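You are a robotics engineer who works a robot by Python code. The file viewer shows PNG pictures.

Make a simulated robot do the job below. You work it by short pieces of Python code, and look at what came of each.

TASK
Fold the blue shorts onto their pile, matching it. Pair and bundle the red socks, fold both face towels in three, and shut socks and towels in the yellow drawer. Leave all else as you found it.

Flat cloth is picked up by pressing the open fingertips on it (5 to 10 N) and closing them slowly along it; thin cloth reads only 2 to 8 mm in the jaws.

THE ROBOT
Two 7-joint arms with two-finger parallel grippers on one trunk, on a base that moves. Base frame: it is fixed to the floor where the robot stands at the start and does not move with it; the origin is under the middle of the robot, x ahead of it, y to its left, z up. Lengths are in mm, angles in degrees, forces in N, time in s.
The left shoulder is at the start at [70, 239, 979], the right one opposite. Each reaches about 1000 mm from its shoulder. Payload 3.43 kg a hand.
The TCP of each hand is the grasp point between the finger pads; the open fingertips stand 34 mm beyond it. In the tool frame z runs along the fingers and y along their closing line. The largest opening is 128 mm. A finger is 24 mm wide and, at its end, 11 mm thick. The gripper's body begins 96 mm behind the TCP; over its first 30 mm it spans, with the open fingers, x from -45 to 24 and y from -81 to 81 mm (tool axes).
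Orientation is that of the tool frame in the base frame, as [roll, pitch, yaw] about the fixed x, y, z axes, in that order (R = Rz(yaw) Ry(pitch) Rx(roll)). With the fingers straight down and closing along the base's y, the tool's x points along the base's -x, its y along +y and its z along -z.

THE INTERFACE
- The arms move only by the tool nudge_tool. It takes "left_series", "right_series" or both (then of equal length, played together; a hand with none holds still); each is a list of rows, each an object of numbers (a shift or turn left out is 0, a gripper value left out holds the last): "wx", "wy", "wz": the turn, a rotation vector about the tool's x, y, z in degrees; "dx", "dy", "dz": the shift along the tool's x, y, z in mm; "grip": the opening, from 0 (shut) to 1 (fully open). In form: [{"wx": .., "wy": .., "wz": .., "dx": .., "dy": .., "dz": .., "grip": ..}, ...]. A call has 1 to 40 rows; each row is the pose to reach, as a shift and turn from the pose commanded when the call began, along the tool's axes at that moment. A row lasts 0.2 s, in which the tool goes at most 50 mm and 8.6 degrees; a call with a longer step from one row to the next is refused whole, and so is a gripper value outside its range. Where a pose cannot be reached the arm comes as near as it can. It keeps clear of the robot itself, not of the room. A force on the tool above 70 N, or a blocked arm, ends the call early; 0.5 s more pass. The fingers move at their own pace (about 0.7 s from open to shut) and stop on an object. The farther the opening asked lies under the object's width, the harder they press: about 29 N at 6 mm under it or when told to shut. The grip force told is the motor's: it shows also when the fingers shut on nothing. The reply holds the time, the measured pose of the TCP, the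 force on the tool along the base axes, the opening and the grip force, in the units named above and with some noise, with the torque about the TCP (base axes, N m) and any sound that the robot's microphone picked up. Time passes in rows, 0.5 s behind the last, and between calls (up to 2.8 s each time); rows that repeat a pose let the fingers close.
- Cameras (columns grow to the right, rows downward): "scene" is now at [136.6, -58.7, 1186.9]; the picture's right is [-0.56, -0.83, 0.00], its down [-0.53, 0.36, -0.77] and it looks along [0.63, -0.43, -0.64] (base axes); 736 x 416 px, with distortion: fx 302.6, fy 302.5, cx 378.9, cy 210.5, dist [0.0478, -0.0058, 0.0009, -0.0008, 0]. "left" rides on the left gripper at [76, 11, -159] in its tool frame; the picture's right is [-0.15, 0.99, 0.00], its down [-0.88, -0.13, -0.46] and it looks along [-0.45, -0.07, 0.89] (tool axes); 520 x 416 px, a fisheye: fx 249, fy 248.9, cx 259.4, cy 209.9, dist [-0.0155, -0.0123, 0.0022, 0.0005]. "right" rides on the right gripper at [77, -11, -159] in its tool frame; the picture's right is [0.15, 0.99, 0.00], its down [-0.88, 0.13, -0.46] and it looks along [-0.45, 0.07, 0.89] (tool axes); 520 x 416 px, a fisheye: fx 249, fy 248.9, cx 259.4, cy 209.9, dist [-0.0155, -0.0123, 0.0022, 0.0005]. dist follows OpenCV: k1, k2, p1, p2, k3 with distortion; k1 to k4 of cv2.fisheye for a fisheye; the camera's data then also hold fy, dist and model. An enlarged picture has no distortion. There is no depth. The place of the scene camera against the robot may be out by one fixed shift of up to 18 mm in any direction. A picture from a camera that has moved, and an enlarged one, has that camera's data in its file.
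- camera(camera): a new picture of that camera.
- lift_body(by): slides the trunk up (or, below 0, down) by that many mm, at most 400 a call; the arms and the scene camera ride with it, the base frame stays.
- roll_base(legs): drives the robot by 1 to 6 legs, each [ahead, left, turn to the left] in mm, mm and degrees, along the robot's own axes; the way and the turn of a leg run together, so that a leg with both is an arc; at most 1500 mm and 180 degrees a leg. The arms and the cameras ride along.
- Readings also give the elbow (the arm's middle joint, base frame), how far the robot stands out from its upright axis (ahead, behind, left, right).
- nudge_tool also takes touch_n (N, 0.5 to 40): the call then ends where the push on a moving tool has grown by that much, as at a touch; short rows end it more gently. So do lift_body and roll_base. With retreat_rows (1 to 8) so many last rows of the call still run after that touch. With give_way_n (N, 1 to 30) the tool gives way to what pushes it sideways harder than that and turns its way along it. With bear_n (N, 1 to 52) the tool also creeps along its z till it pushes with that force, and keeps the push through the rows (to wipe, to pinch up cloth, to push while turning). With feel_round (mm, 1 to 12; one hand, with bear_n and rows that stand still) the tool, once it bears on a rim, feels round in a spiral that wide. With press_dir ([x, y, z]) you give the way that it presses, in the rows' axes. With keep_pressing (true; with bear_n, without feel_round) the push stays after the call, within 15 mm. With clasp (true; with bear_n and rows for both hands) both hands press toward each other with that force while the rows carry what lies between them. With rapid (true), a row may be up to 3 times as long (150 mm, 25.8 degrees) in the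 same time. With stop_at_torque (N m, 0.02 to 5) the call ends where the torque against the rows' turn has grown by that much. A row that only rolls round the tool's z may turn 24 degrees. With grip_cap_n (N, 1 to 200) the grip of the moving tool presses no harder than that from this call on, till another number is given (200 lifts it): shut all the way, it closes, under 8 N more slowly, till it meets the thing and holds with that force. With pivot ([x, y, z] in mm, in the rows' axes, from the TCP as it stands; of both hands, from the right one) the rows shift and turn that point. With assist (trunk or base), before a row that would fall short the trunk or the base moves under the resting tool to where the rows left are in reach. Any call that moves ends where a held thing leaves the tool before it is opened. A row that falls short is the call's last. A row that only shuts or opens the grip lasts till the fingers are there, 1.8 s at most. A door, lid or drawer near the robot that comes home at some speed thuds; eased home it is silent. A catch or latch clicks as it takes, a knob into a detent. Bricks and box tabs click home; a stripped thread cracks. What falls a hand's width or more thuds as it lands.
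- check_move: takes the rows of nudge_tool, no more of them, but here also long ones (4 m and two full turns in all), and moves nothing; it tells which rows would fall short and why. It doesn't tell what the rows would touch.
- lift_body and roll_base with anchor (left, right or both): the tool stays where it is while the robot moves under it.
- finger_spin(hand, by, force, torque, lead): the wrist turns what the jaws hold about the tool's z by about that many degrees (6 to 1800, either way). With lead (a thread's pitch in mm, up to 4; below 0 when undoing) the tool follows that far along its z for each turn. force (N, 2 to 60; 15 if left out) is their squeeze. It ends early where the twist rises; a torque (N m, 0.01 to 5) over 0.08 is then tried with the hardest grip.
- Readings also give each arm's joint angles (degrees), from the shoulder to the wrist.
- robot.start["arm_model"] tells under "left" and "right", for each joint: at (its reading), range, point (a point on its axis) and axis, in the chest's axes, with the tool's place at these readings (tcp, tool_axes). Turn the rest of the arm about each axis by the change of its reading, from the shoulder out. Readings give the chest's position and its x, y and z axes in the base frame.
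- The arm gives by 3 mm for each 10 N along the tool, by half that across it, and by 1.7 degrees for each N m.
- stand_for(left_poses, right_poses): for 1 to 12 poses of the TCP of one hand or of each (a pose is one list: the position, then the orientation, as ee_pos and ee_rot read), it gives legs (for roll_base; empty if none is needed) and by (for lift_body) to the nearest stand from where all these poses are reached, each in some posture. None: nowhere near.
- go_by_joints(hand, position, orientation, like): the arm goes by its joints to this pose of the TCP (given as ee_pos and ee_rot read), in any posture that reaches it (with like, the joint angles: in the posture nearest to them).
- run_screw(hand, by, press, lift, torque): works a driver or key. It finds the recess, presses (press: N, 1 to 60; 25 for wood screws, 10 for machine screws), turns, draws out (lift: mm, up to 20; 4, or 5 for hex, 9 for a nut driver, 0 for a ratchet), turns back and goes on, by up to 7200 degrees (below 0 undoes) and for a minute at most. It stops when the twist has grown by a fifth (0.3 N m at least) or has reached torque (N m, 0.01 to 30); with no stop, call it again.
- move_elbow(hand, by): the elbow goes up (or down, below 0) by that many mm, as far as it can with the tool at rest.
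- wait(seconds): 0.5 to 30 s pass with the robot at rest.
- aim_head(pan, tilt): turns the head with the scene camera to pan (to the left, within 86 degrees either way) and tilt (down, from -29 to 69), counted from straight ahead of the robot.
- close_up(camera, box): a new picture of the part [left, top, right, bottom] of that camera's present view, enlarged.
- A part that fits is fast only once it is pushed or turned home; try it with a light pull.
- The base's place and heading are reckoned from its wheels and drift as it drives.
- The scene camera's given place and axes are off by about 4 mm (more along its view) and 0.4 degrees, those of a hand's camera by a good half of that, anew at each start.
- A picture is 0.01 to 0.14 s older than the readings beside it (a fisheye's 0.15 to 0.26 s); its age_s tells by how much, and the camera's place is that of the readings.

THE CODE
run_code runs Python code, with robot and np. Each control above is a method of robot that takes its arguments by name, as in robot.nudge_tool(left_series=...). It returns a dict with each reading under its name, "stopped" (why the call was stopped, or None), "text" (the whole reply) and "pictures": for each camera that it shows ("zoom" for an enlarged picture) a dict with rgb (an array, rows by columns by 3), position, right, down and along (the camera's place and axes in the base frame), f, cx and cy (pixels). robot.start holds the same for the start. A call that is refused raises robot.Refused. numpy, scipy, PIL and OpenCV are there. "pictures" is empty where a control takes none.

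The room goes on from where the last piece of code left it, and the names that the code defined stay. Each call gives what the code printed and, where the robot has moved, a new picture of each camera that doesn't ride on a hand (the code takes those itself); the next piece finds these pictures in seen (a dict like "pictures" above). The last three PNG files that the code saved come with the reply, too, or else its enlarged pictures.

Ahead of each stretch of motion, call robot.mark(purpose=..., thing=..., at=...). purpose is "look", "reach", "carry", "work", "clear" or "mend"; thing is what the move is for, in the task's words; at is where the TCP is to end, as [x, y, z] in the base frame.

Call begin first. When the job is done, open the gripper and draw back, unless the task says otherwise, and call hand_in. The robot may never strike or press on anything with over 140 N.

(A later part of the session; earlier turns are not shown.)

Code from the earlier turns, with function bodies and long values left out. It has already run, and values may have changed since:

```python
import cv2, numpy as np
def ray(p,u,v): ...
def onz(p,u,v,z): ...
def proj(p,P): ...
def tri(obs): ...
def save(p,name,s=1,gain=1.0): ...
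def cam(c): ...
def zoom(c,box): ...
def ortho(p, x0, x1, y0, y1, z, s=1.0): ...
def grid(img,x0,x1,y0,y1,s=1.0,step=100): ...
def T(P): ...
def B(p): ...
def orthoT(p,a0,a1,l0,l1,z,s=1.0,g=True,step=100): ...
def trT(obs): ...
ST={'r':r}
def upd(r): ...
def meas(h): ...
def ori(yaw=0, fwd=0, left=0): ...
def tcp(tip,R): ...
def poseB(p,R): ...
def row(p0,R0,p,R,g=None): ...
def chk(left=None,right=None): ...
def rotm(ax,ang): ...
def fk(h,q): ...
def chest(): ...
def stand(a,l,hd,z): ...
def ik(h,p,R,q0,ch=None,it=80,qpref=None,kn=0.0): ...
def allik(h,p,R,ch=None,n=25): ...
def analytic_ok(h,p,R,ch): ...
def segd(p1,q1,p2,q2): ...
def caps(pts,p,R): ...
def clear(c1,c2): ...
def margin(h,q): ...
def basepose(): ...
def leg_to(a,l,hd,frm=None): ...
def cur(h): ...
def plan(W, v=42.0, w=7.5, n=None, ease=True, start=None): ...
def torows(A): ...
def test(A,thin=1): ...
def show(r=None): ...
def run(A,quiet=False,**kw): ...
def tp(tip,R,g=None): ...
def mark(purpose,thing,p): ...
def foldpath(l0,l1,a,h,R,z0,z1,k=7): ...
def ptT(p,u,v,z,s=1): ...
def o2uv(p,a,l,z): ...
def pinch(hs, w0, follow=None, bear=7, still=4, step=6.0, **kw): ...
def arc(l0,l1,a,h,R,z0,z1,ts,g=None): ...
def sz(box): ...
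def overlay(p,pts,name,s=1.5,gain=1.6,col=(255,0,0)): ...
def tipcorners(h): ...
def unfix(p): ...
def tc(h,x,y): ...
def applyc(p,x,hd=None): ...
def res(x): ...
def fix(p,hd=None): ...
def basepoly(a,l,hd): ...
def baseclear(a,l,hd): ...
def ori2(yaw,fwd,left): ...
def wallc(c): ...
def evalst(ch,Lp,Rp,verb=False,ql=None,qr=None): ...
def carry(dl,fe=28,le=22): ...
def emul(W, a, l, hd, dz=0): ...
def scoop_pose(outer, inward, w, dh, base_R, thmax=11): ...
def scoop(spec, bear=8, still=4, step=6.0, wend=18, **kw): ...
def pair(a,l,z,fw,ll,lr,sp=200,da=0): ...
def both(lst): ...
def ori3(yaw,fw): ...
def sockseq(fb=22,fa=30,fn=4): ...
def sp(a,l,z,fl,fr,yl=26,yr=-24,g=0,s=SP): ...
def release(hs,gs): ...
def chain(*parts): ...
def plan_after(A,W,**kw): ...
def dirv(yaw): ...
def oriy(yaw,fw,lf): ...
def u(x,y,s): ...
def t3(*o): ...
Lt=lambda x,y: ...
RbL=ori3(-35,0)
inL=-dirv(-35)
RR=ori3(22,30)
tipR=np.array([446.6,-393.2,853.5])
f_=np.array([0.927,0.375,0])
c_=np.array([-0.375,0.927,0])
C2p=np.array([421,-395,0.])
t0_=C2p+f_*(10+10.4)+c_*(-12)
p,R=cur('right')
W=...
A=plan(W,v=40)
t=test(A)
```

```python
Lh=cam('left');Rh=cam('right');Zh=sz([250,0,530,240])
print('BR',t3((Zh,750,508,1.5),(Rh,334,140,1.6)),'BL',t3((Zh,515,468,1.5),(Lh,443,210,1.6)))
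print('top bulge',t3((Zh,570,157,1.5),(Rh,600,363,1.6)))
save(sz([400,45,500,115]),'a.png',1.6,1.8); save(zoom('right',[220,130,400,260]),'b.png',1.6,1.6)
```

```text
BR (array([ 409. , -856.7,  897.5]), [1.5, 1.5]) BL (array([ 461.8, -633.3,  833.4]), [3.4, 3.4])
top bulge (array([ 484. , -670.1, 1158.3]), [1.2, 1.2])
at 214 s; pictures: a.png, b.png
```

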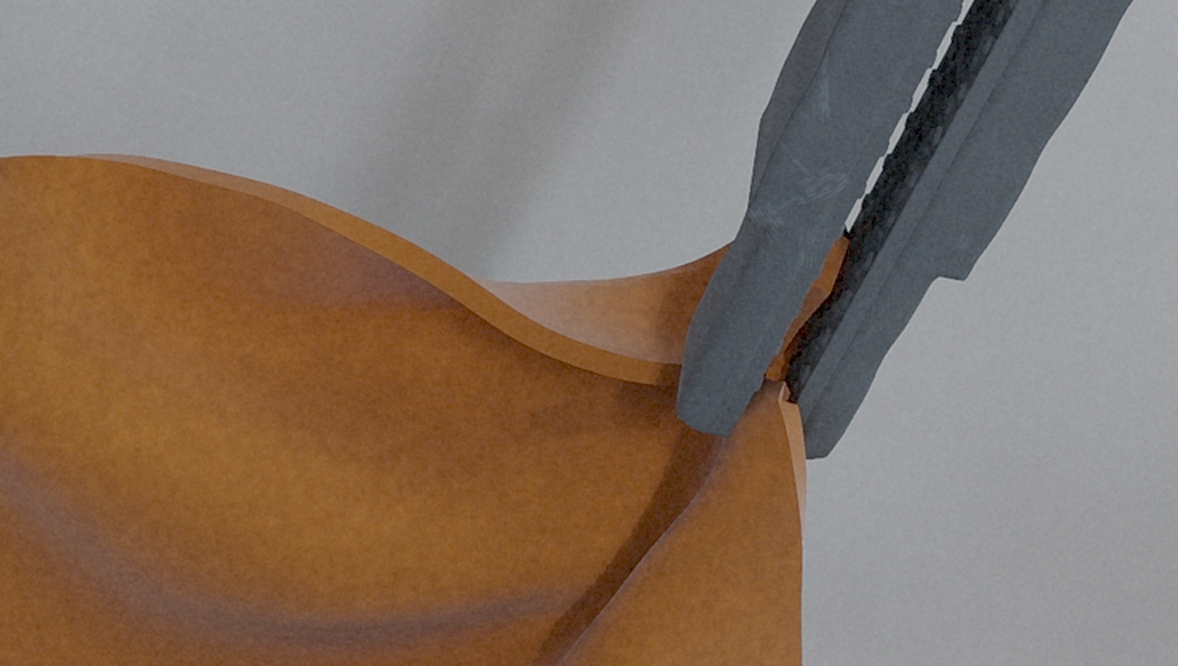

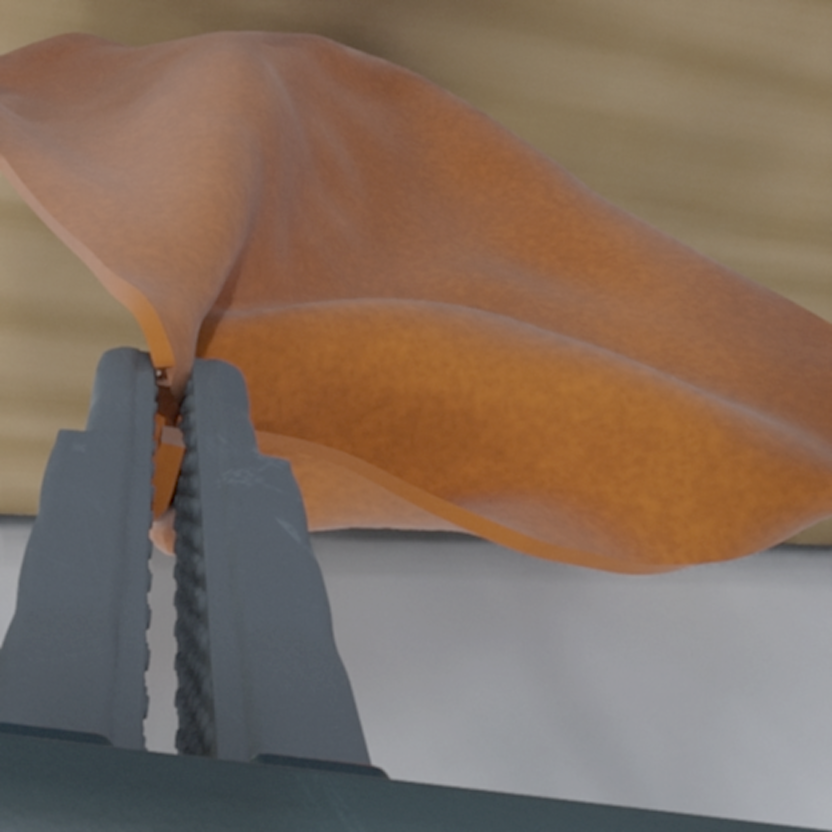

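```python
RLo=oriy(-75,4,-4); RRo=oriy(-5,14,8)
W={'left':[tp([520,-690,1150],oriy(-75,4,4),0),tp([585,-738,1135],oriy(-75,4,16),0)],'right':[tp([520,-900,1125],oriy(-3,14,10),0),tp([585,-955,1092],oriy(-5,18,10),0)]}
print(oriy(-75,4,16)[:,2])
W2={'left':[tp([555,-738,1085],oriy(-75,4,16),0),tp([495,-738,1058],oriy(-75,4,12),0),tp([400,-738,980],oriy(-75,4,6),0),tp([300,-738,890],oriy(-75,4,0),0),tp([215,-738,816],oriy(-75,4,0),0)],
    'right':[tp([555,-955,1040],oriy(-5,18,10),0),tp([495,-955,1013],oriy(-5,15,10),0),tp([405,-955,940],oriy(-5,10,10),0),tp([320,-955,865],oriy(-5,5,10),0),tp([258,-955,816],oriy(-5,2,10),0)]}
A=plan(W,v=40); t=test(chain(A,plan_after(A,W2))); print(len(A['left']),t)
if t.startswith('every'):
    mark('carry','orange face towel',[215,-738,850]); run(A)
    Lh=cam('left');Rh=cam('right');Zh=sz([330,0,590,230])
    save(Lh,'a.png',1.6,1.6); save(Rh,'b.png',1.6,1.6); save(Zh,'c.png',1.5,1.7)
```

```text
[ 0.3  0.  -1. ]
8 every row is in reach
t 216.2 stopped: None left joints allow a turn about the tool's z of: [140.0, -200.0] right joints allow a turn about the tool's z of: [290.0, -50.0]
  left tip [ 585.9 -743.9 1129.6] z [ 27.   0. -96.] y [93. 25. 26.] F [-0.1 -6.3 -1.5] w 4.4 29.3 q [ 98.  -4. -86.  58.  82. -87. -24.] elb [ 271. -503. 1350.]
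  right tip [ 586.8 -954.1 1089.7] z [ 32.  15. -94.] y [ 5. 98. 18.] F [-0.5  5.8  1.2] w 6.1 21.0 q [  92.   51.  -85.   96.  -98.   79. -120.] elb [  276. -1248.  1305.]
at 216 s; pictures: scene, a.png, b.png, c.png
```

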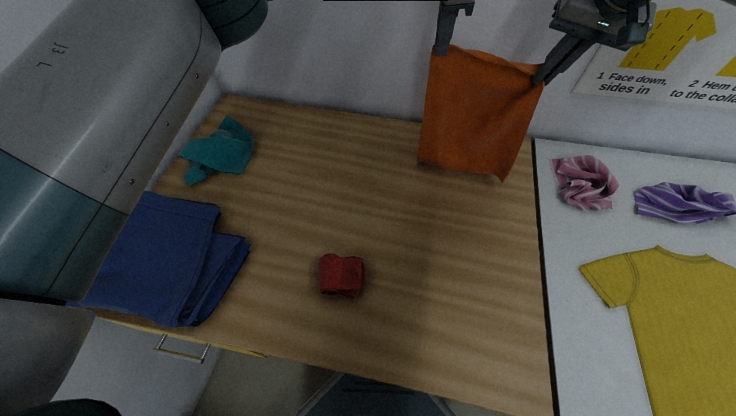

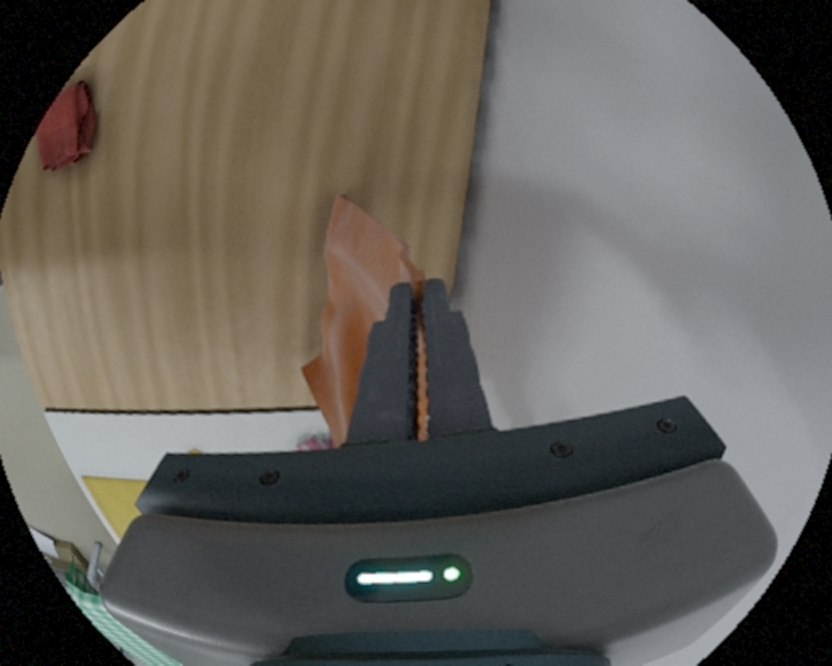

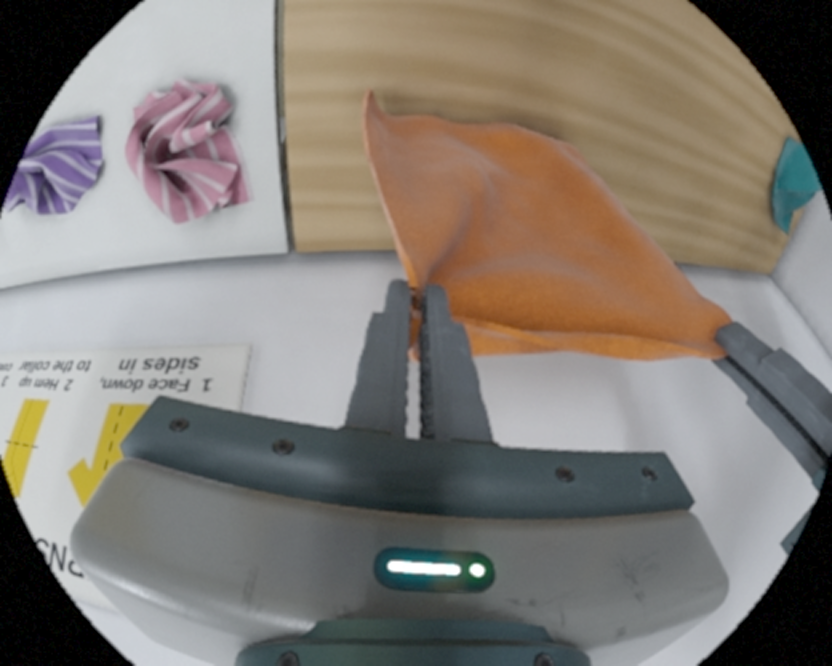

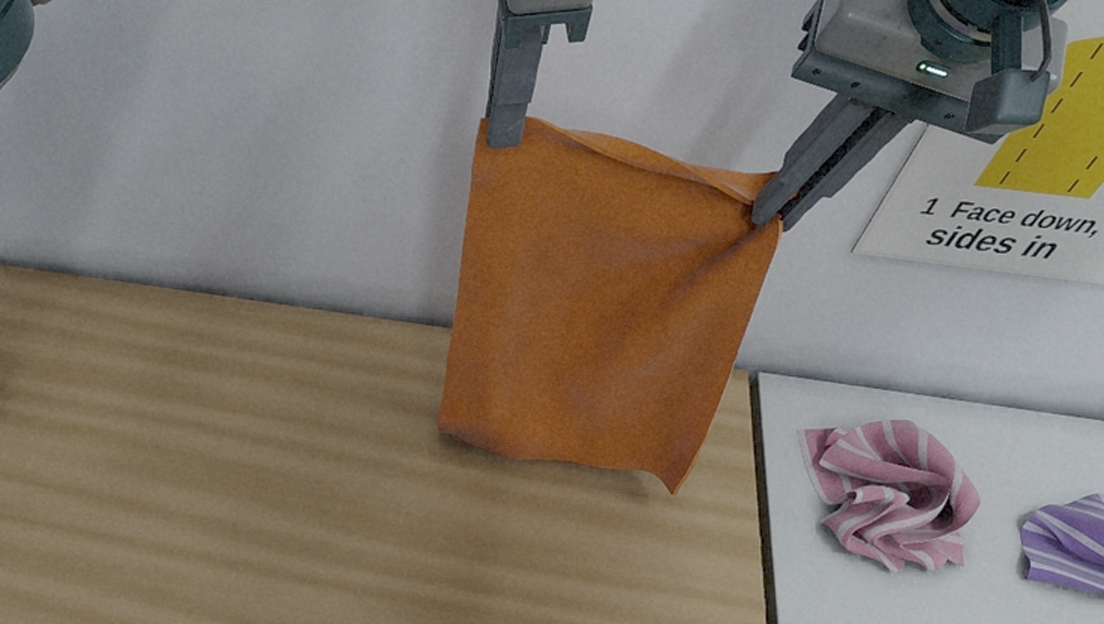

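```python
print('BL',t3((Zh,440,430,1.5),(Lh,343,196,1.6)),'BR',t3((Zh,674,493,1.5),(Rh,371,91,1.6),(Lh,303,369,1.6)))
W2={'left':[tp([555,-746,1092],oriy(-75,4,16),0),tp([495,-744,1062],oriy(-75,4,12),0),tp([400,-742,982],oriy(-75,4,6),0),tp([300,-742,890],oriy(-75,4,0),0),tp([215,-742,818],oriy(-75,4,0),0)],
    'right':[tp([555,-950,1050],oriy(-5,18,10),0),tp([495,-948,1020],oriy(-5,15,10),0),tp([405,-946,942],oriy(-5,10,10),0),tp([320,-946,862],oriy(-5,5,10),0),tp([256,-946,816],oriy(-5,2,10),0)]}
A=plan(W2,v=32); t=test(A); print(len(A['left']),t)
if t.startswith('every'):
    run(A)
    Zh=sz([340,120,580,380]); save(Zh,'c.png',1.5,1.7); save(orthoT(Zh,150,620,-1080,-650,803,2,step=50),'a.png'); save(cam('left'),'b.png',1.6,1.6)
```

```text
BL (array([ 579.9, -732. ,  813. ]), [1.5, 1.5]) BR (array([ 529.2, -969.2,  831.3]), [2.0, 0.7, 2.3])
18 every row is in reach
t 222.2 stopped: None left joints allow a turn about the tool's z of: [220.0, -170.0] right joints allow a turn about the tool's z of: [300.0, -90.0]
  left tip [ 218.7 -740.9  815.2] z [   3.   -7. -100.] y [97. 26.  2.] F [ 1.  -3.6 -0.1] w 4.4 28.9 q [  69.   13. -103.  117.   61.  -81.   24.] elb [ 224. -388. 1134.]
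  right tip [ 257.5 -946.7  814.4] z [  5.  18. -98.] y [ 8. 98. 18.] F [0.1 1.9 1.8] w 6.1 21.1 q [  62.   62.  -98.  133. -125.   66.  -88.] elb [  193. -1314.  1178.]
at 222 s; pictures: scene, c.png, a.png, b.png
```

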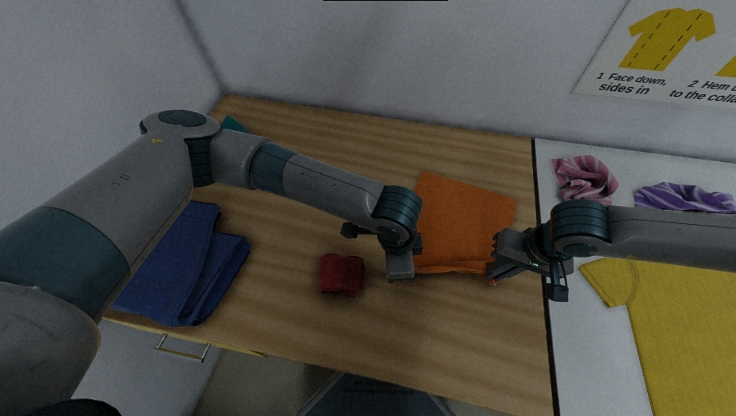

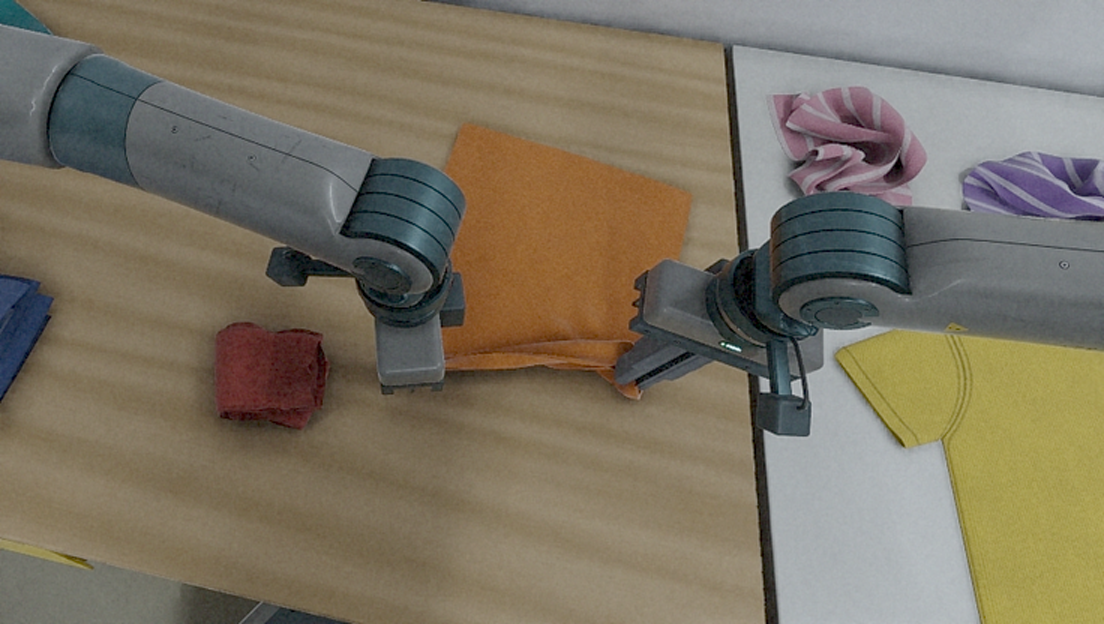

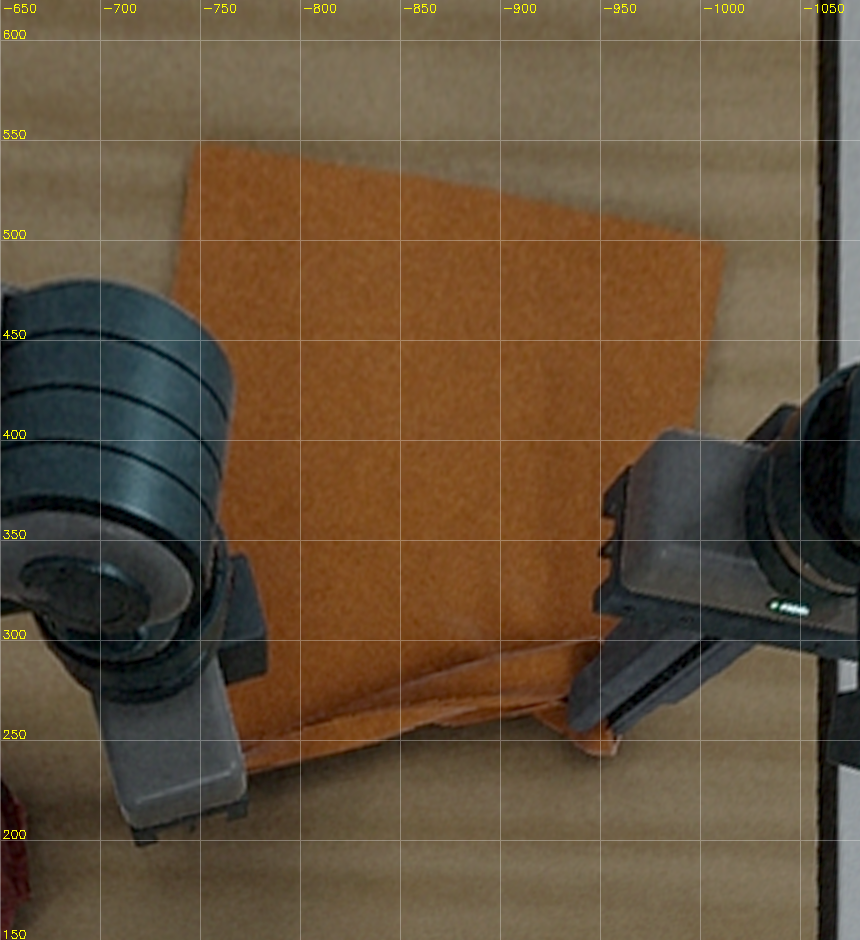

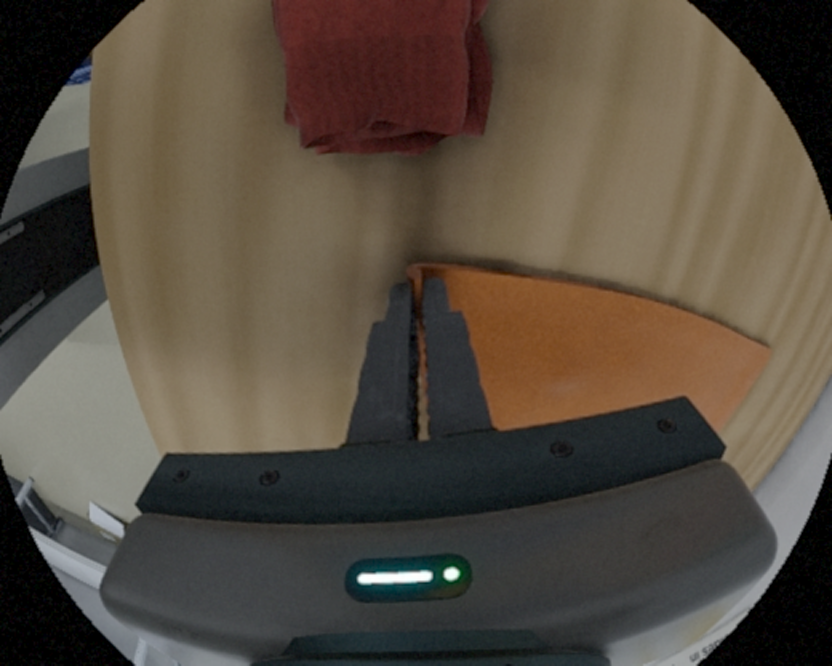

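```python
A0=release(['right'],(18,32))
A=chain(A0,plan_after(A0,{'right':[tp([250,-955,845],oriy(-5,2,8),36),tp([225,-965,885],oriy(-8,0,4),44)]},v=25)); t=test(A); print(t)
mark('mend','orange face towel',[225,-965,920]); run(A)
Rh=zoom('right',[130,70,390,278]); save(Rh,'a.png',1.8,1.6); Zh=sz([400,200,540,310]); save(Zh,'b.png',1.6,1.7)
save(orthoT(cam('right'),120,400,-1050,-750,806,3,step=25),'c.png')
```

```text
every row is in reach
t 224.5 stopped: None right joints allow a turn about the tool's z of: [260.0, -90.0]
  left tip [ 217.4 -738.8  815.2] z [   2.   -6. -100.] y [97. 26.  1.] F [ 0.2 -0.2  0.1] w 4.4 29.6 q [  69.   13. -103.  117.   62.  -81.   23.] elb [ 223. -386. 1134.]
  right tip [ 225.9 -966.9  883.1] z [   1.    7. -100.] y [14. 99.  7.] F [ 0.4 -0.3 -0.3] w 41.2 0.1 q [  69.   64.  -96.  143. -116.   79.  -80.] elb [  199. -1318.  1209.]
at 225 s; pictures: scene, a.png, b.png, c.png
```

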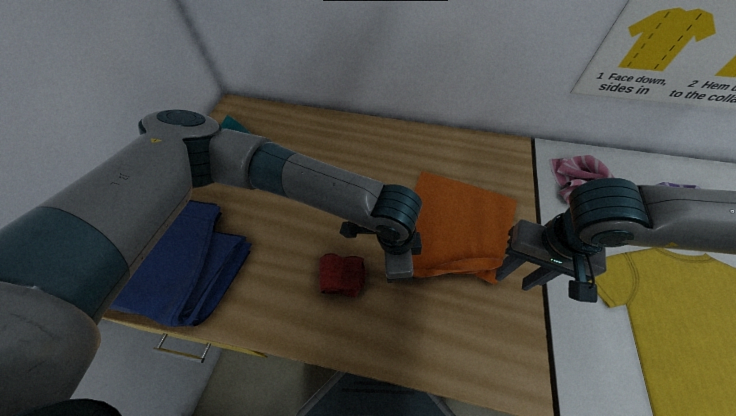

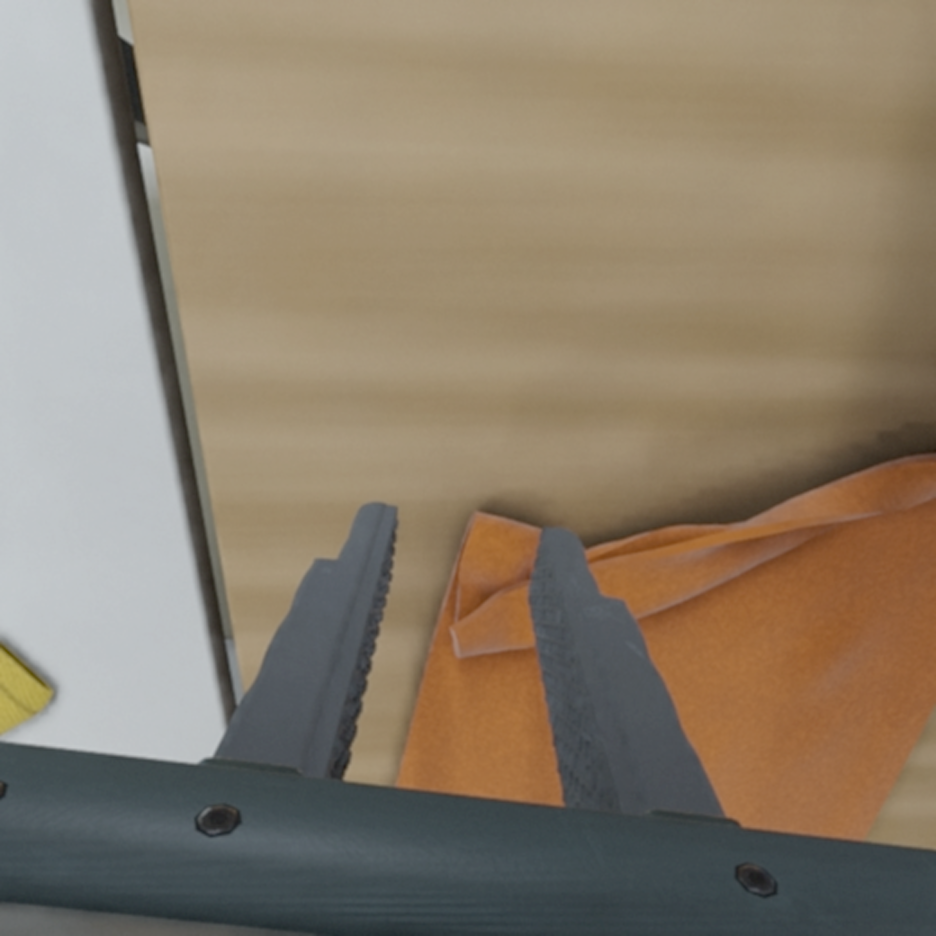

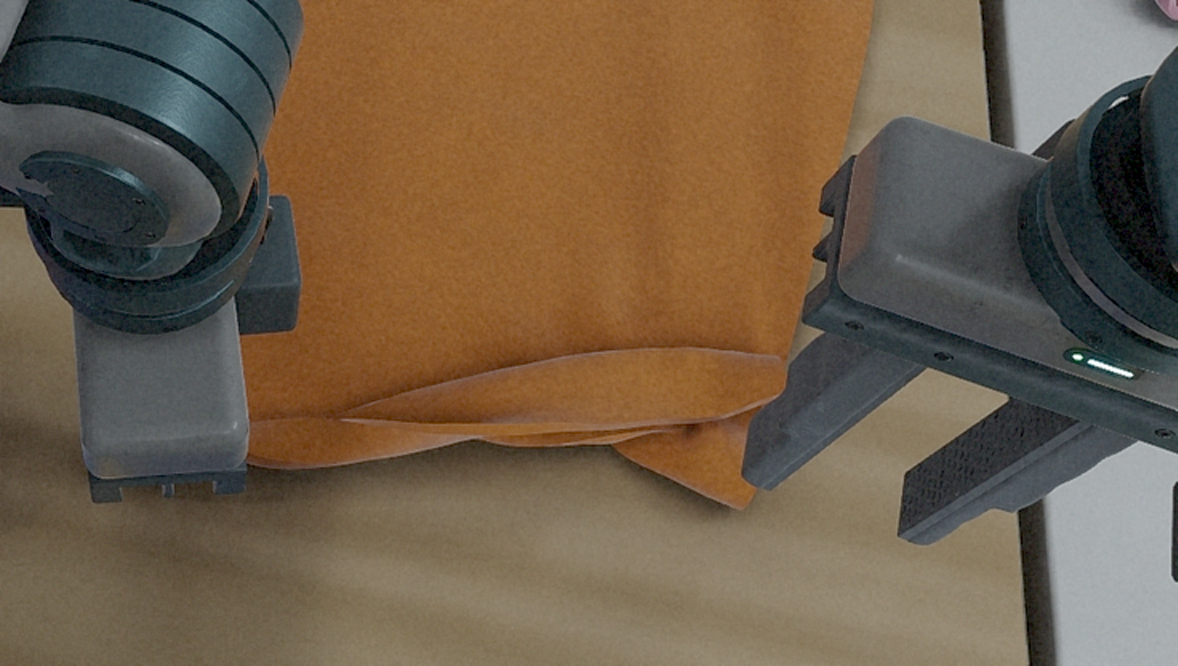

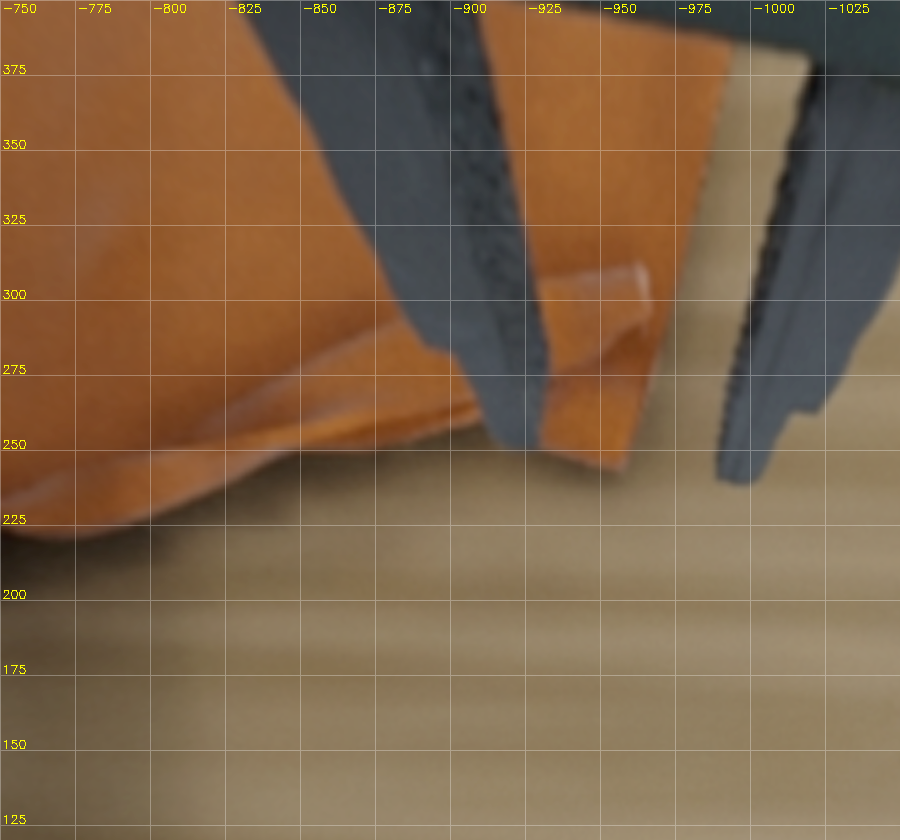

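```python
Rz1=zoom('right',[235,170,305,240]); save(Rz1,'a.png',2,1.5); Zz=sz([430,245,510,292]); save(Zz,'b.png',1.7,1.6)
```

```text
at 225 s; pictures: a.png, b.png
```

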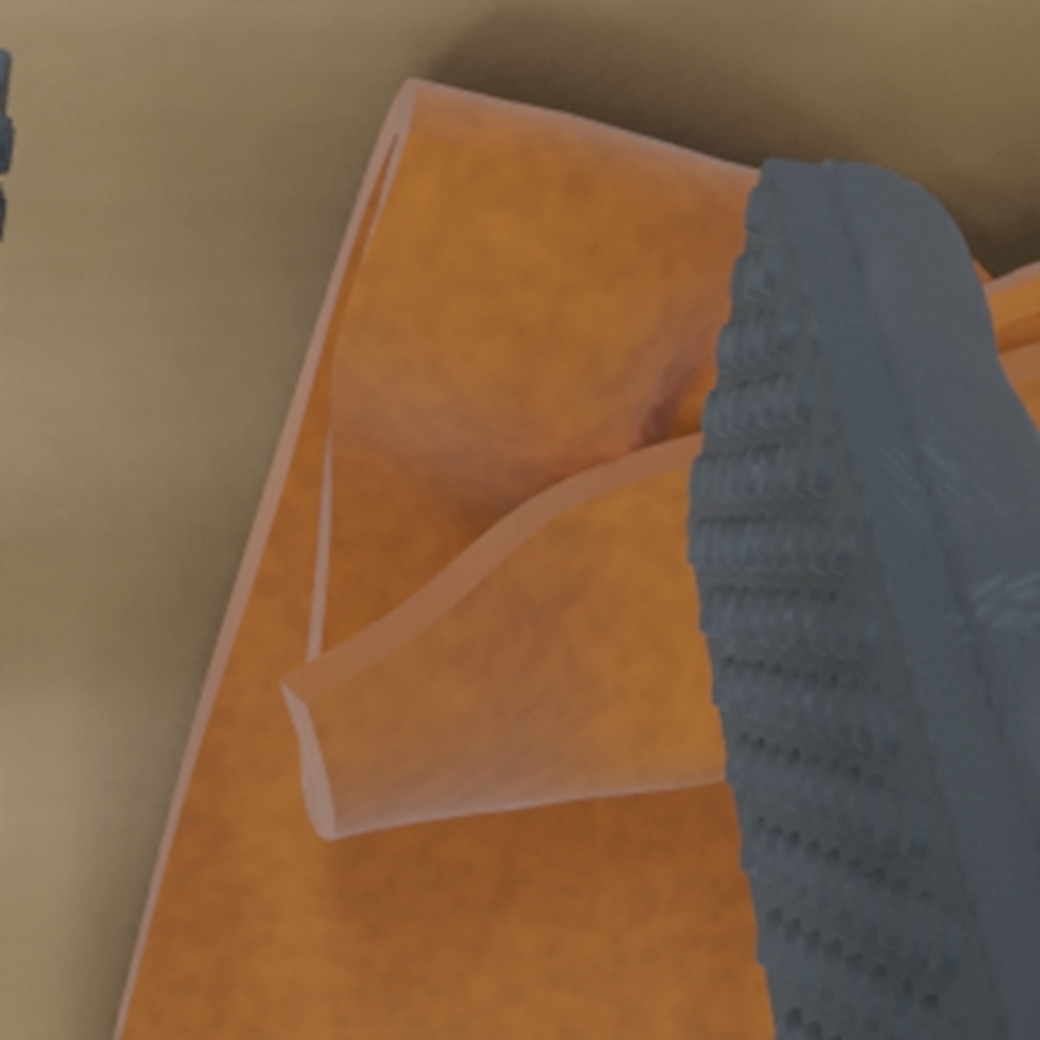

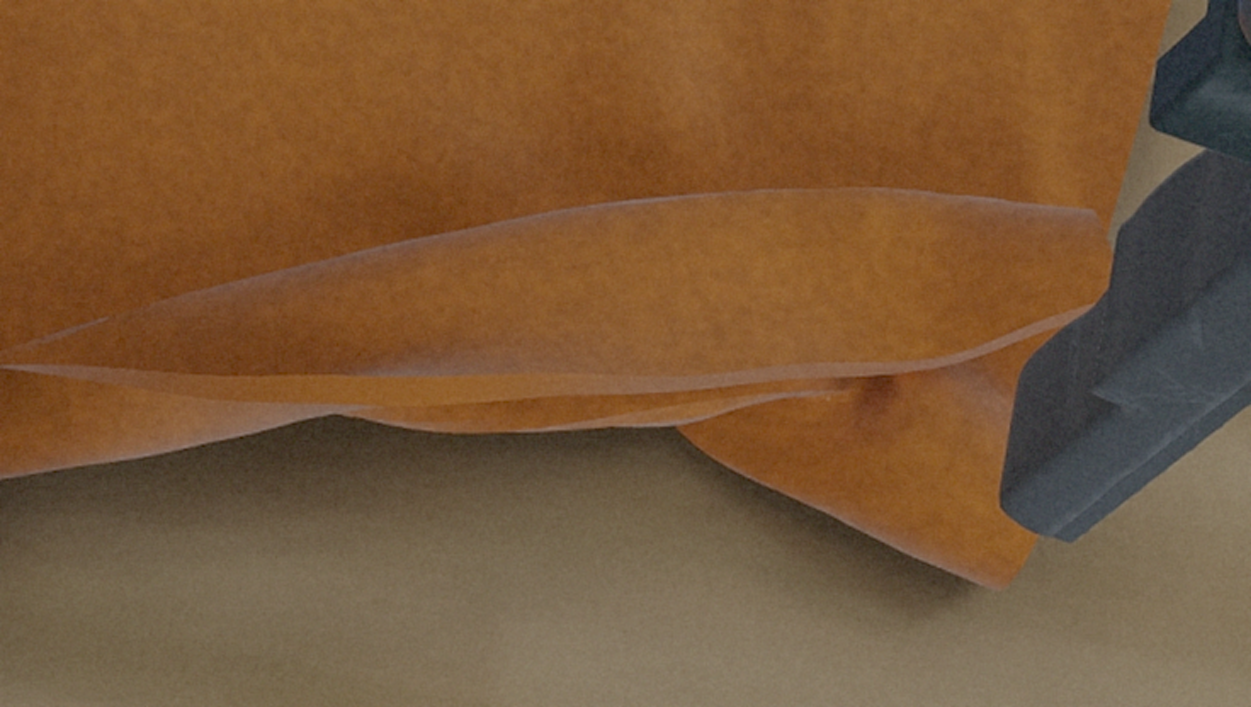

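```python
print('far fold end',t3((Rz1,332,838,2),(Zz,1097,212,1.7)))
print('edge kink',t3((Rz1,545,495,2),(Zz,950,360,1.7)))
print('near fold end',t3((Rz1,413,78,2),(Zz,1005,588,1.7)))
for z in (815,825,835): print(z,ptT(Rz1,283,684,z,2),ptT(Rz1,332,838,z,2),ptT(Rz1,545,495,z,2),ptT(Rz1,720,782,z,2))
```

```text
far fold end (array([ 297.8, -963.9,  829.6]), [0.1, 0.1])
edge kink (array([ 274.9, -946.1,  815.8]), [0.0, 0.0])
near fold end (array([ 242.3, -956.7,  809.3]), [0.2, 0.2])
815 [ 292. -967.  815.] [ 306.9 -962.9  815. ] [ 275.3 -946.   815. ] [ 302.5 -930.4  815. ]
825 [ 286.5 -967.5  825. ] [ 300.8 -963.6  825. ] [ 270.4 -947.3  825. ] [ 296.5 -932.3  825. ]
835 [ 280.9 -968.   835. ] [ 294.6 -964.2  835. ] [ 265.5 -948.6  835. ] [ 290.5 -934.2  835. ]
at 225 s; pictures: none, as the robot has not moved
```

```python
Rq=oriy(-90,0,-6); print(Rq[:,2],Rq[:,1])
W={'right':[tp([268,-958,868],oriy(-60,0,-4),42),tp([288,-952,845],Rq,42),tp([289,-952,815.5],Rq,42)]}
A=plan(W,v=25); t=test(A); print(len(A['right']),t)
if t.startswith('every'):
    mark('mend','orange face towel',[275,-952,848]); run(A)
    save(zoom('right',[170,100,350,244]),'a.png',1.6,1.6); save(sz([430,230,530,300]),'b.png',1.5,1.6)
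```

```text
[-0.1 -0.  -1. ] [ 1.   0.  -0.1]
17 every row is in reach
t 228.5 stopped: None right joints allow a turn about the tool's z of: [190.0, -160.0]
  left tip [ 217.5 -738.7  815.2] z [   2.   -6. -100.] y [97. 26.  1.] F [ 0.  -0.4  0.3] w 4.4 28.9 q [  69.   13. -103.  117.   62.  -81.   23.] elb [ 223. -387. 1134.]
  right tip [ 289.6 -953.5  813.7] z [-11.   0. -99.] y [ 99.   0. -11.] F [-0.6 -0.5  0.5] w 41.2 0.1 q [  61.   54.  -90.  122. -110.   81.  -11.] elb [  229. -1272.  1159.]
at 228 s; pictures: scene, a.png, b.png
```

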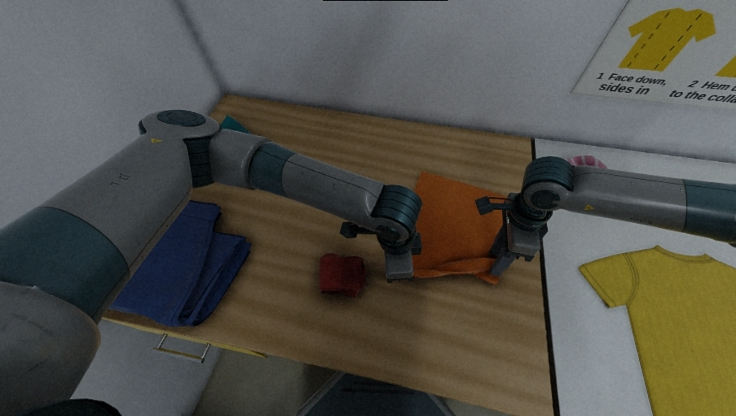

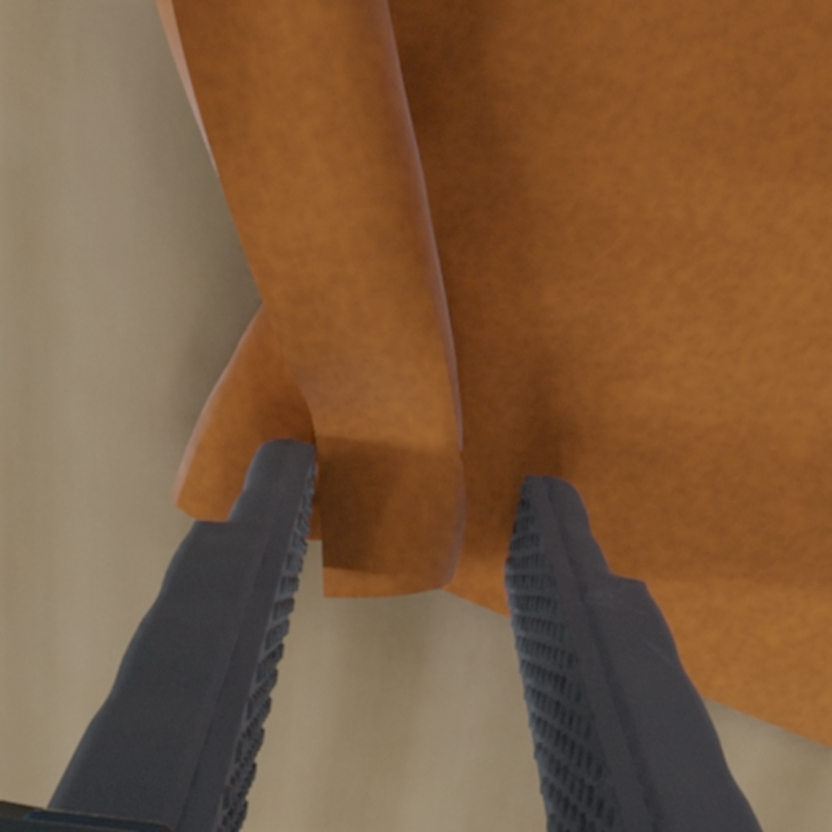

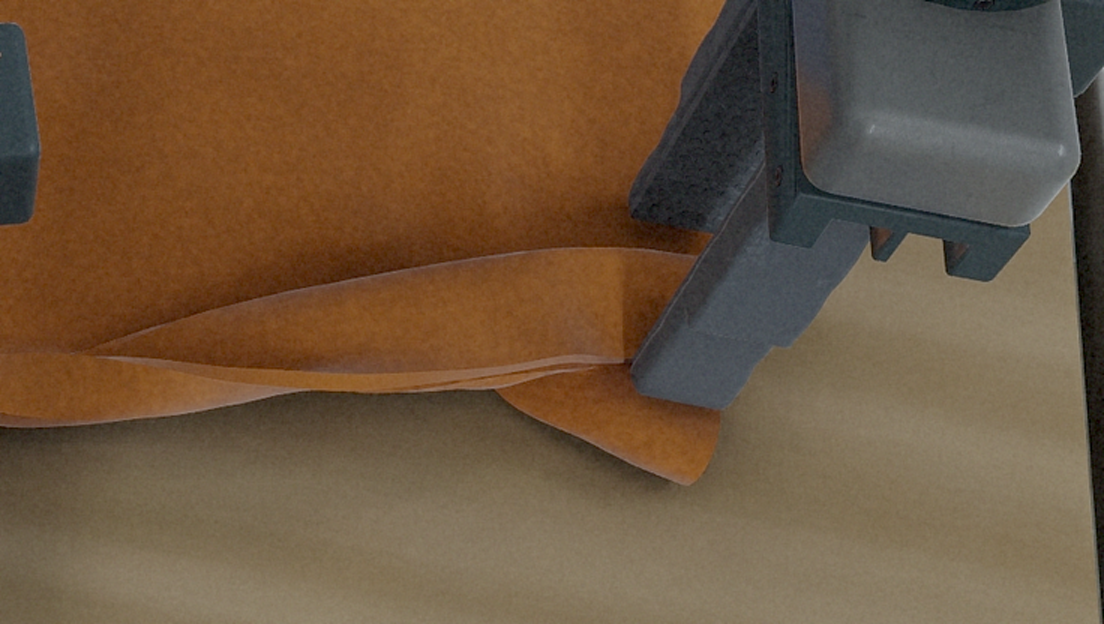

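```python
p,R=cur('right')
run({'right':[(p+[-(41-max(w,7))/2,0,0],R,w) for w in (32,23,14,0,0,0)]})
if ST['r']['right_gripper_width']>2:
    W={'left':[tp([235,-734,850],oriy(-80,4,-2),0),tp([295,-724,897],oriy(-92,2,-6),0)],'right':[tp([252,-950,845],oriy(-93,0,-6),0),tp([255,-950,878],oriy(-98,0,-8),0)]}
    A=plan(W,v=22); t=test(A); print(len(A['left']),t)
    if t.startswith('every'):
        mark('work','orange face towel',[410,-736,850]); run(A)
        Zh=sz([340,120,580,380]); save(Zh,'c.png',1.5,1.7); save(cam('right'),'a.png',1.8,1.6); save(cam('left'),'b.png',1.8,1.6)
```

```text
t 229.8 stopped: None right joints allow a turn about the tool's z of: [200.0, -170.0]
  left tip [ 217.5 -738.7  815.2] z [   2.   -6. -100.] y [97. 26.  1.] F [-0.1  0.1  0.1] w 4.4 28.8 q [  69.   13. -103.  117.   62.  -81.   23.] elb [ 223. -387. 1134.]
  right tip [ 272.8 -953.9  813.6] z [-11.  -0. -99.] y [ 99.   0. -11.] F [0.7 0.2 0.6] w 4.8 29.2 q [  61.   55.  -90.  124. -112.   81.   -9.] elb [  225. -1274.  1157.]
8 every row is in reach
t 231.8 stopped: None left joints allow a turn about the tool's z of: [160.0, -180.0] right joints allow a turn about the tool's z of: [170.0, -170.0]
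  left tip [ 296.2 -721.5  895.6] z [-10.  -3. -99.] y [ 99.  -3. -10.] F [-0.8 -3.2 -1.1] w 4.4 28.9 q [ 80.  12. -97. 104.  83. -83.  -9.] elb [ 246. -385. 1208.]
  right tip [ 255.9 -950.8  876.6] z [-14.   2. -99.] y [ 98. -14. -14.] F [-0.3  3.  -0.2] w 4.6 28.8 q [  66.   57.  -87.  131. -103.   85.    2.] elb [  226. -1286.  1184.]
at 232 s; pictures: scene, c.png, a.png, b.png
```

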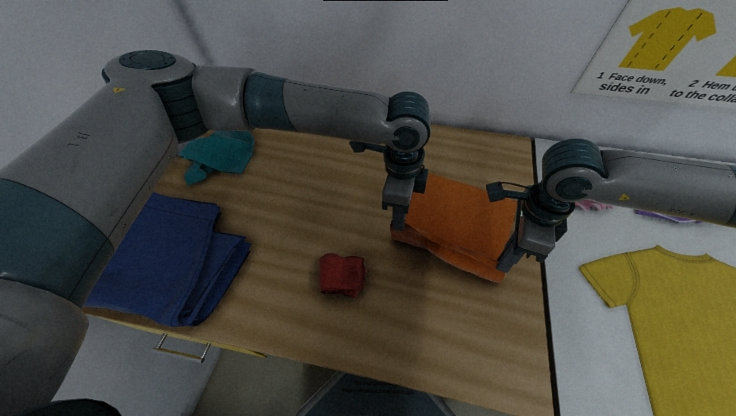

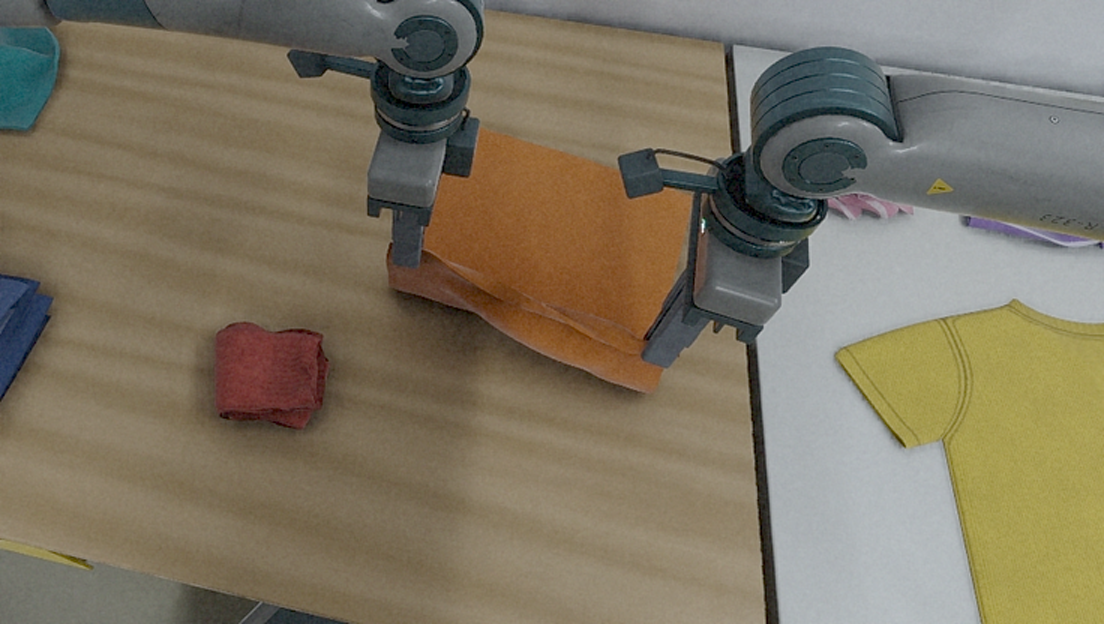

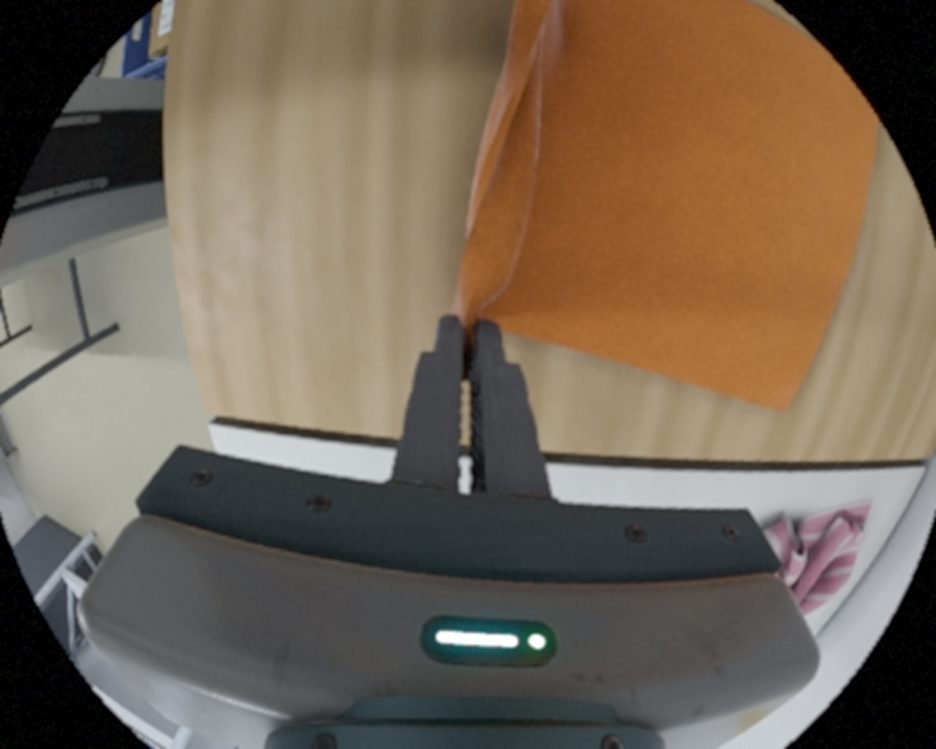

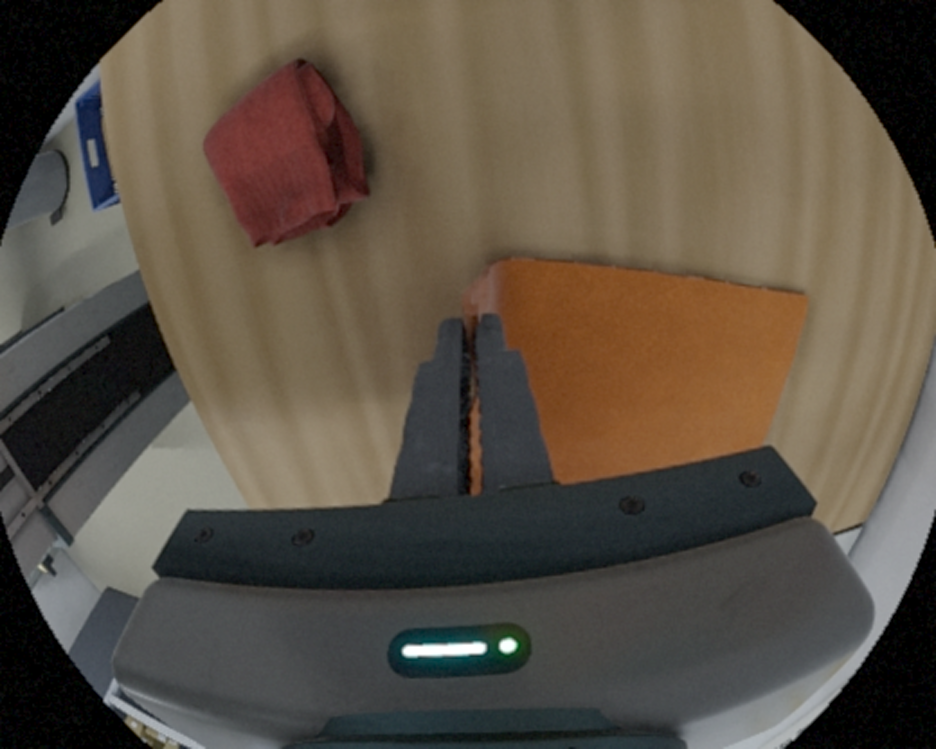

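```python
W={'left':[tp([345,-732,890],oriy(-97,0,-12),0),tp([390,-738,858],oriy(-100,0,-18),0),tp([411,-741,820],oriy(-100,0,-22),0)],
   'right':[tp([297,-955,874],oriy(-100,0,-14),0),tp([334,-961,848],oriy(-100,0,-20),0),tp([351,-964,820],oriy(-100,0,-24),0)]}
A=plan(W,v=24); t=test(A); print(len(A['left']),t)
if t.startswith('every'):
    run(A)
    Zh=sz([370,140,550,300]); save(orthoT(Zh,200,600,-1060,-660,806,2.2,step=50),'c.png'); save(cam('right'),'a.png',1.8,1.6); save(cam('left'),'b.png',1.8,1.6)
```

```text
9 every row is in reach
t 234.0 stopped: None left joints allow a turn about the tool's z of: [110.0, -230.0] right joints allow a turn about the tool's z of: [200.0, -140.0]
  left tip [ 413.1 -737.6  818.9] z [-36.   6. -93.] y [ 92. -15. -36.] F [-1.5 -3.1  0.4] w 4.4 28.7 q [ 73.  -9. -98.  45.  94. -92. -55.] elb [ 257. -543. 1166.]
  right tip [ 352.3 -964.4  818.6] z [-40.   7. -91.] y [ 90. -16. -41.] F [0.1 2.2 0.2] w 4.6 28.7 q [ 64.  49. -85.  95. -87.  86. -26.] elb [  255. -1241.  1157.]
at 235 s; pictures: scene, c.png, a.png, b.png
```

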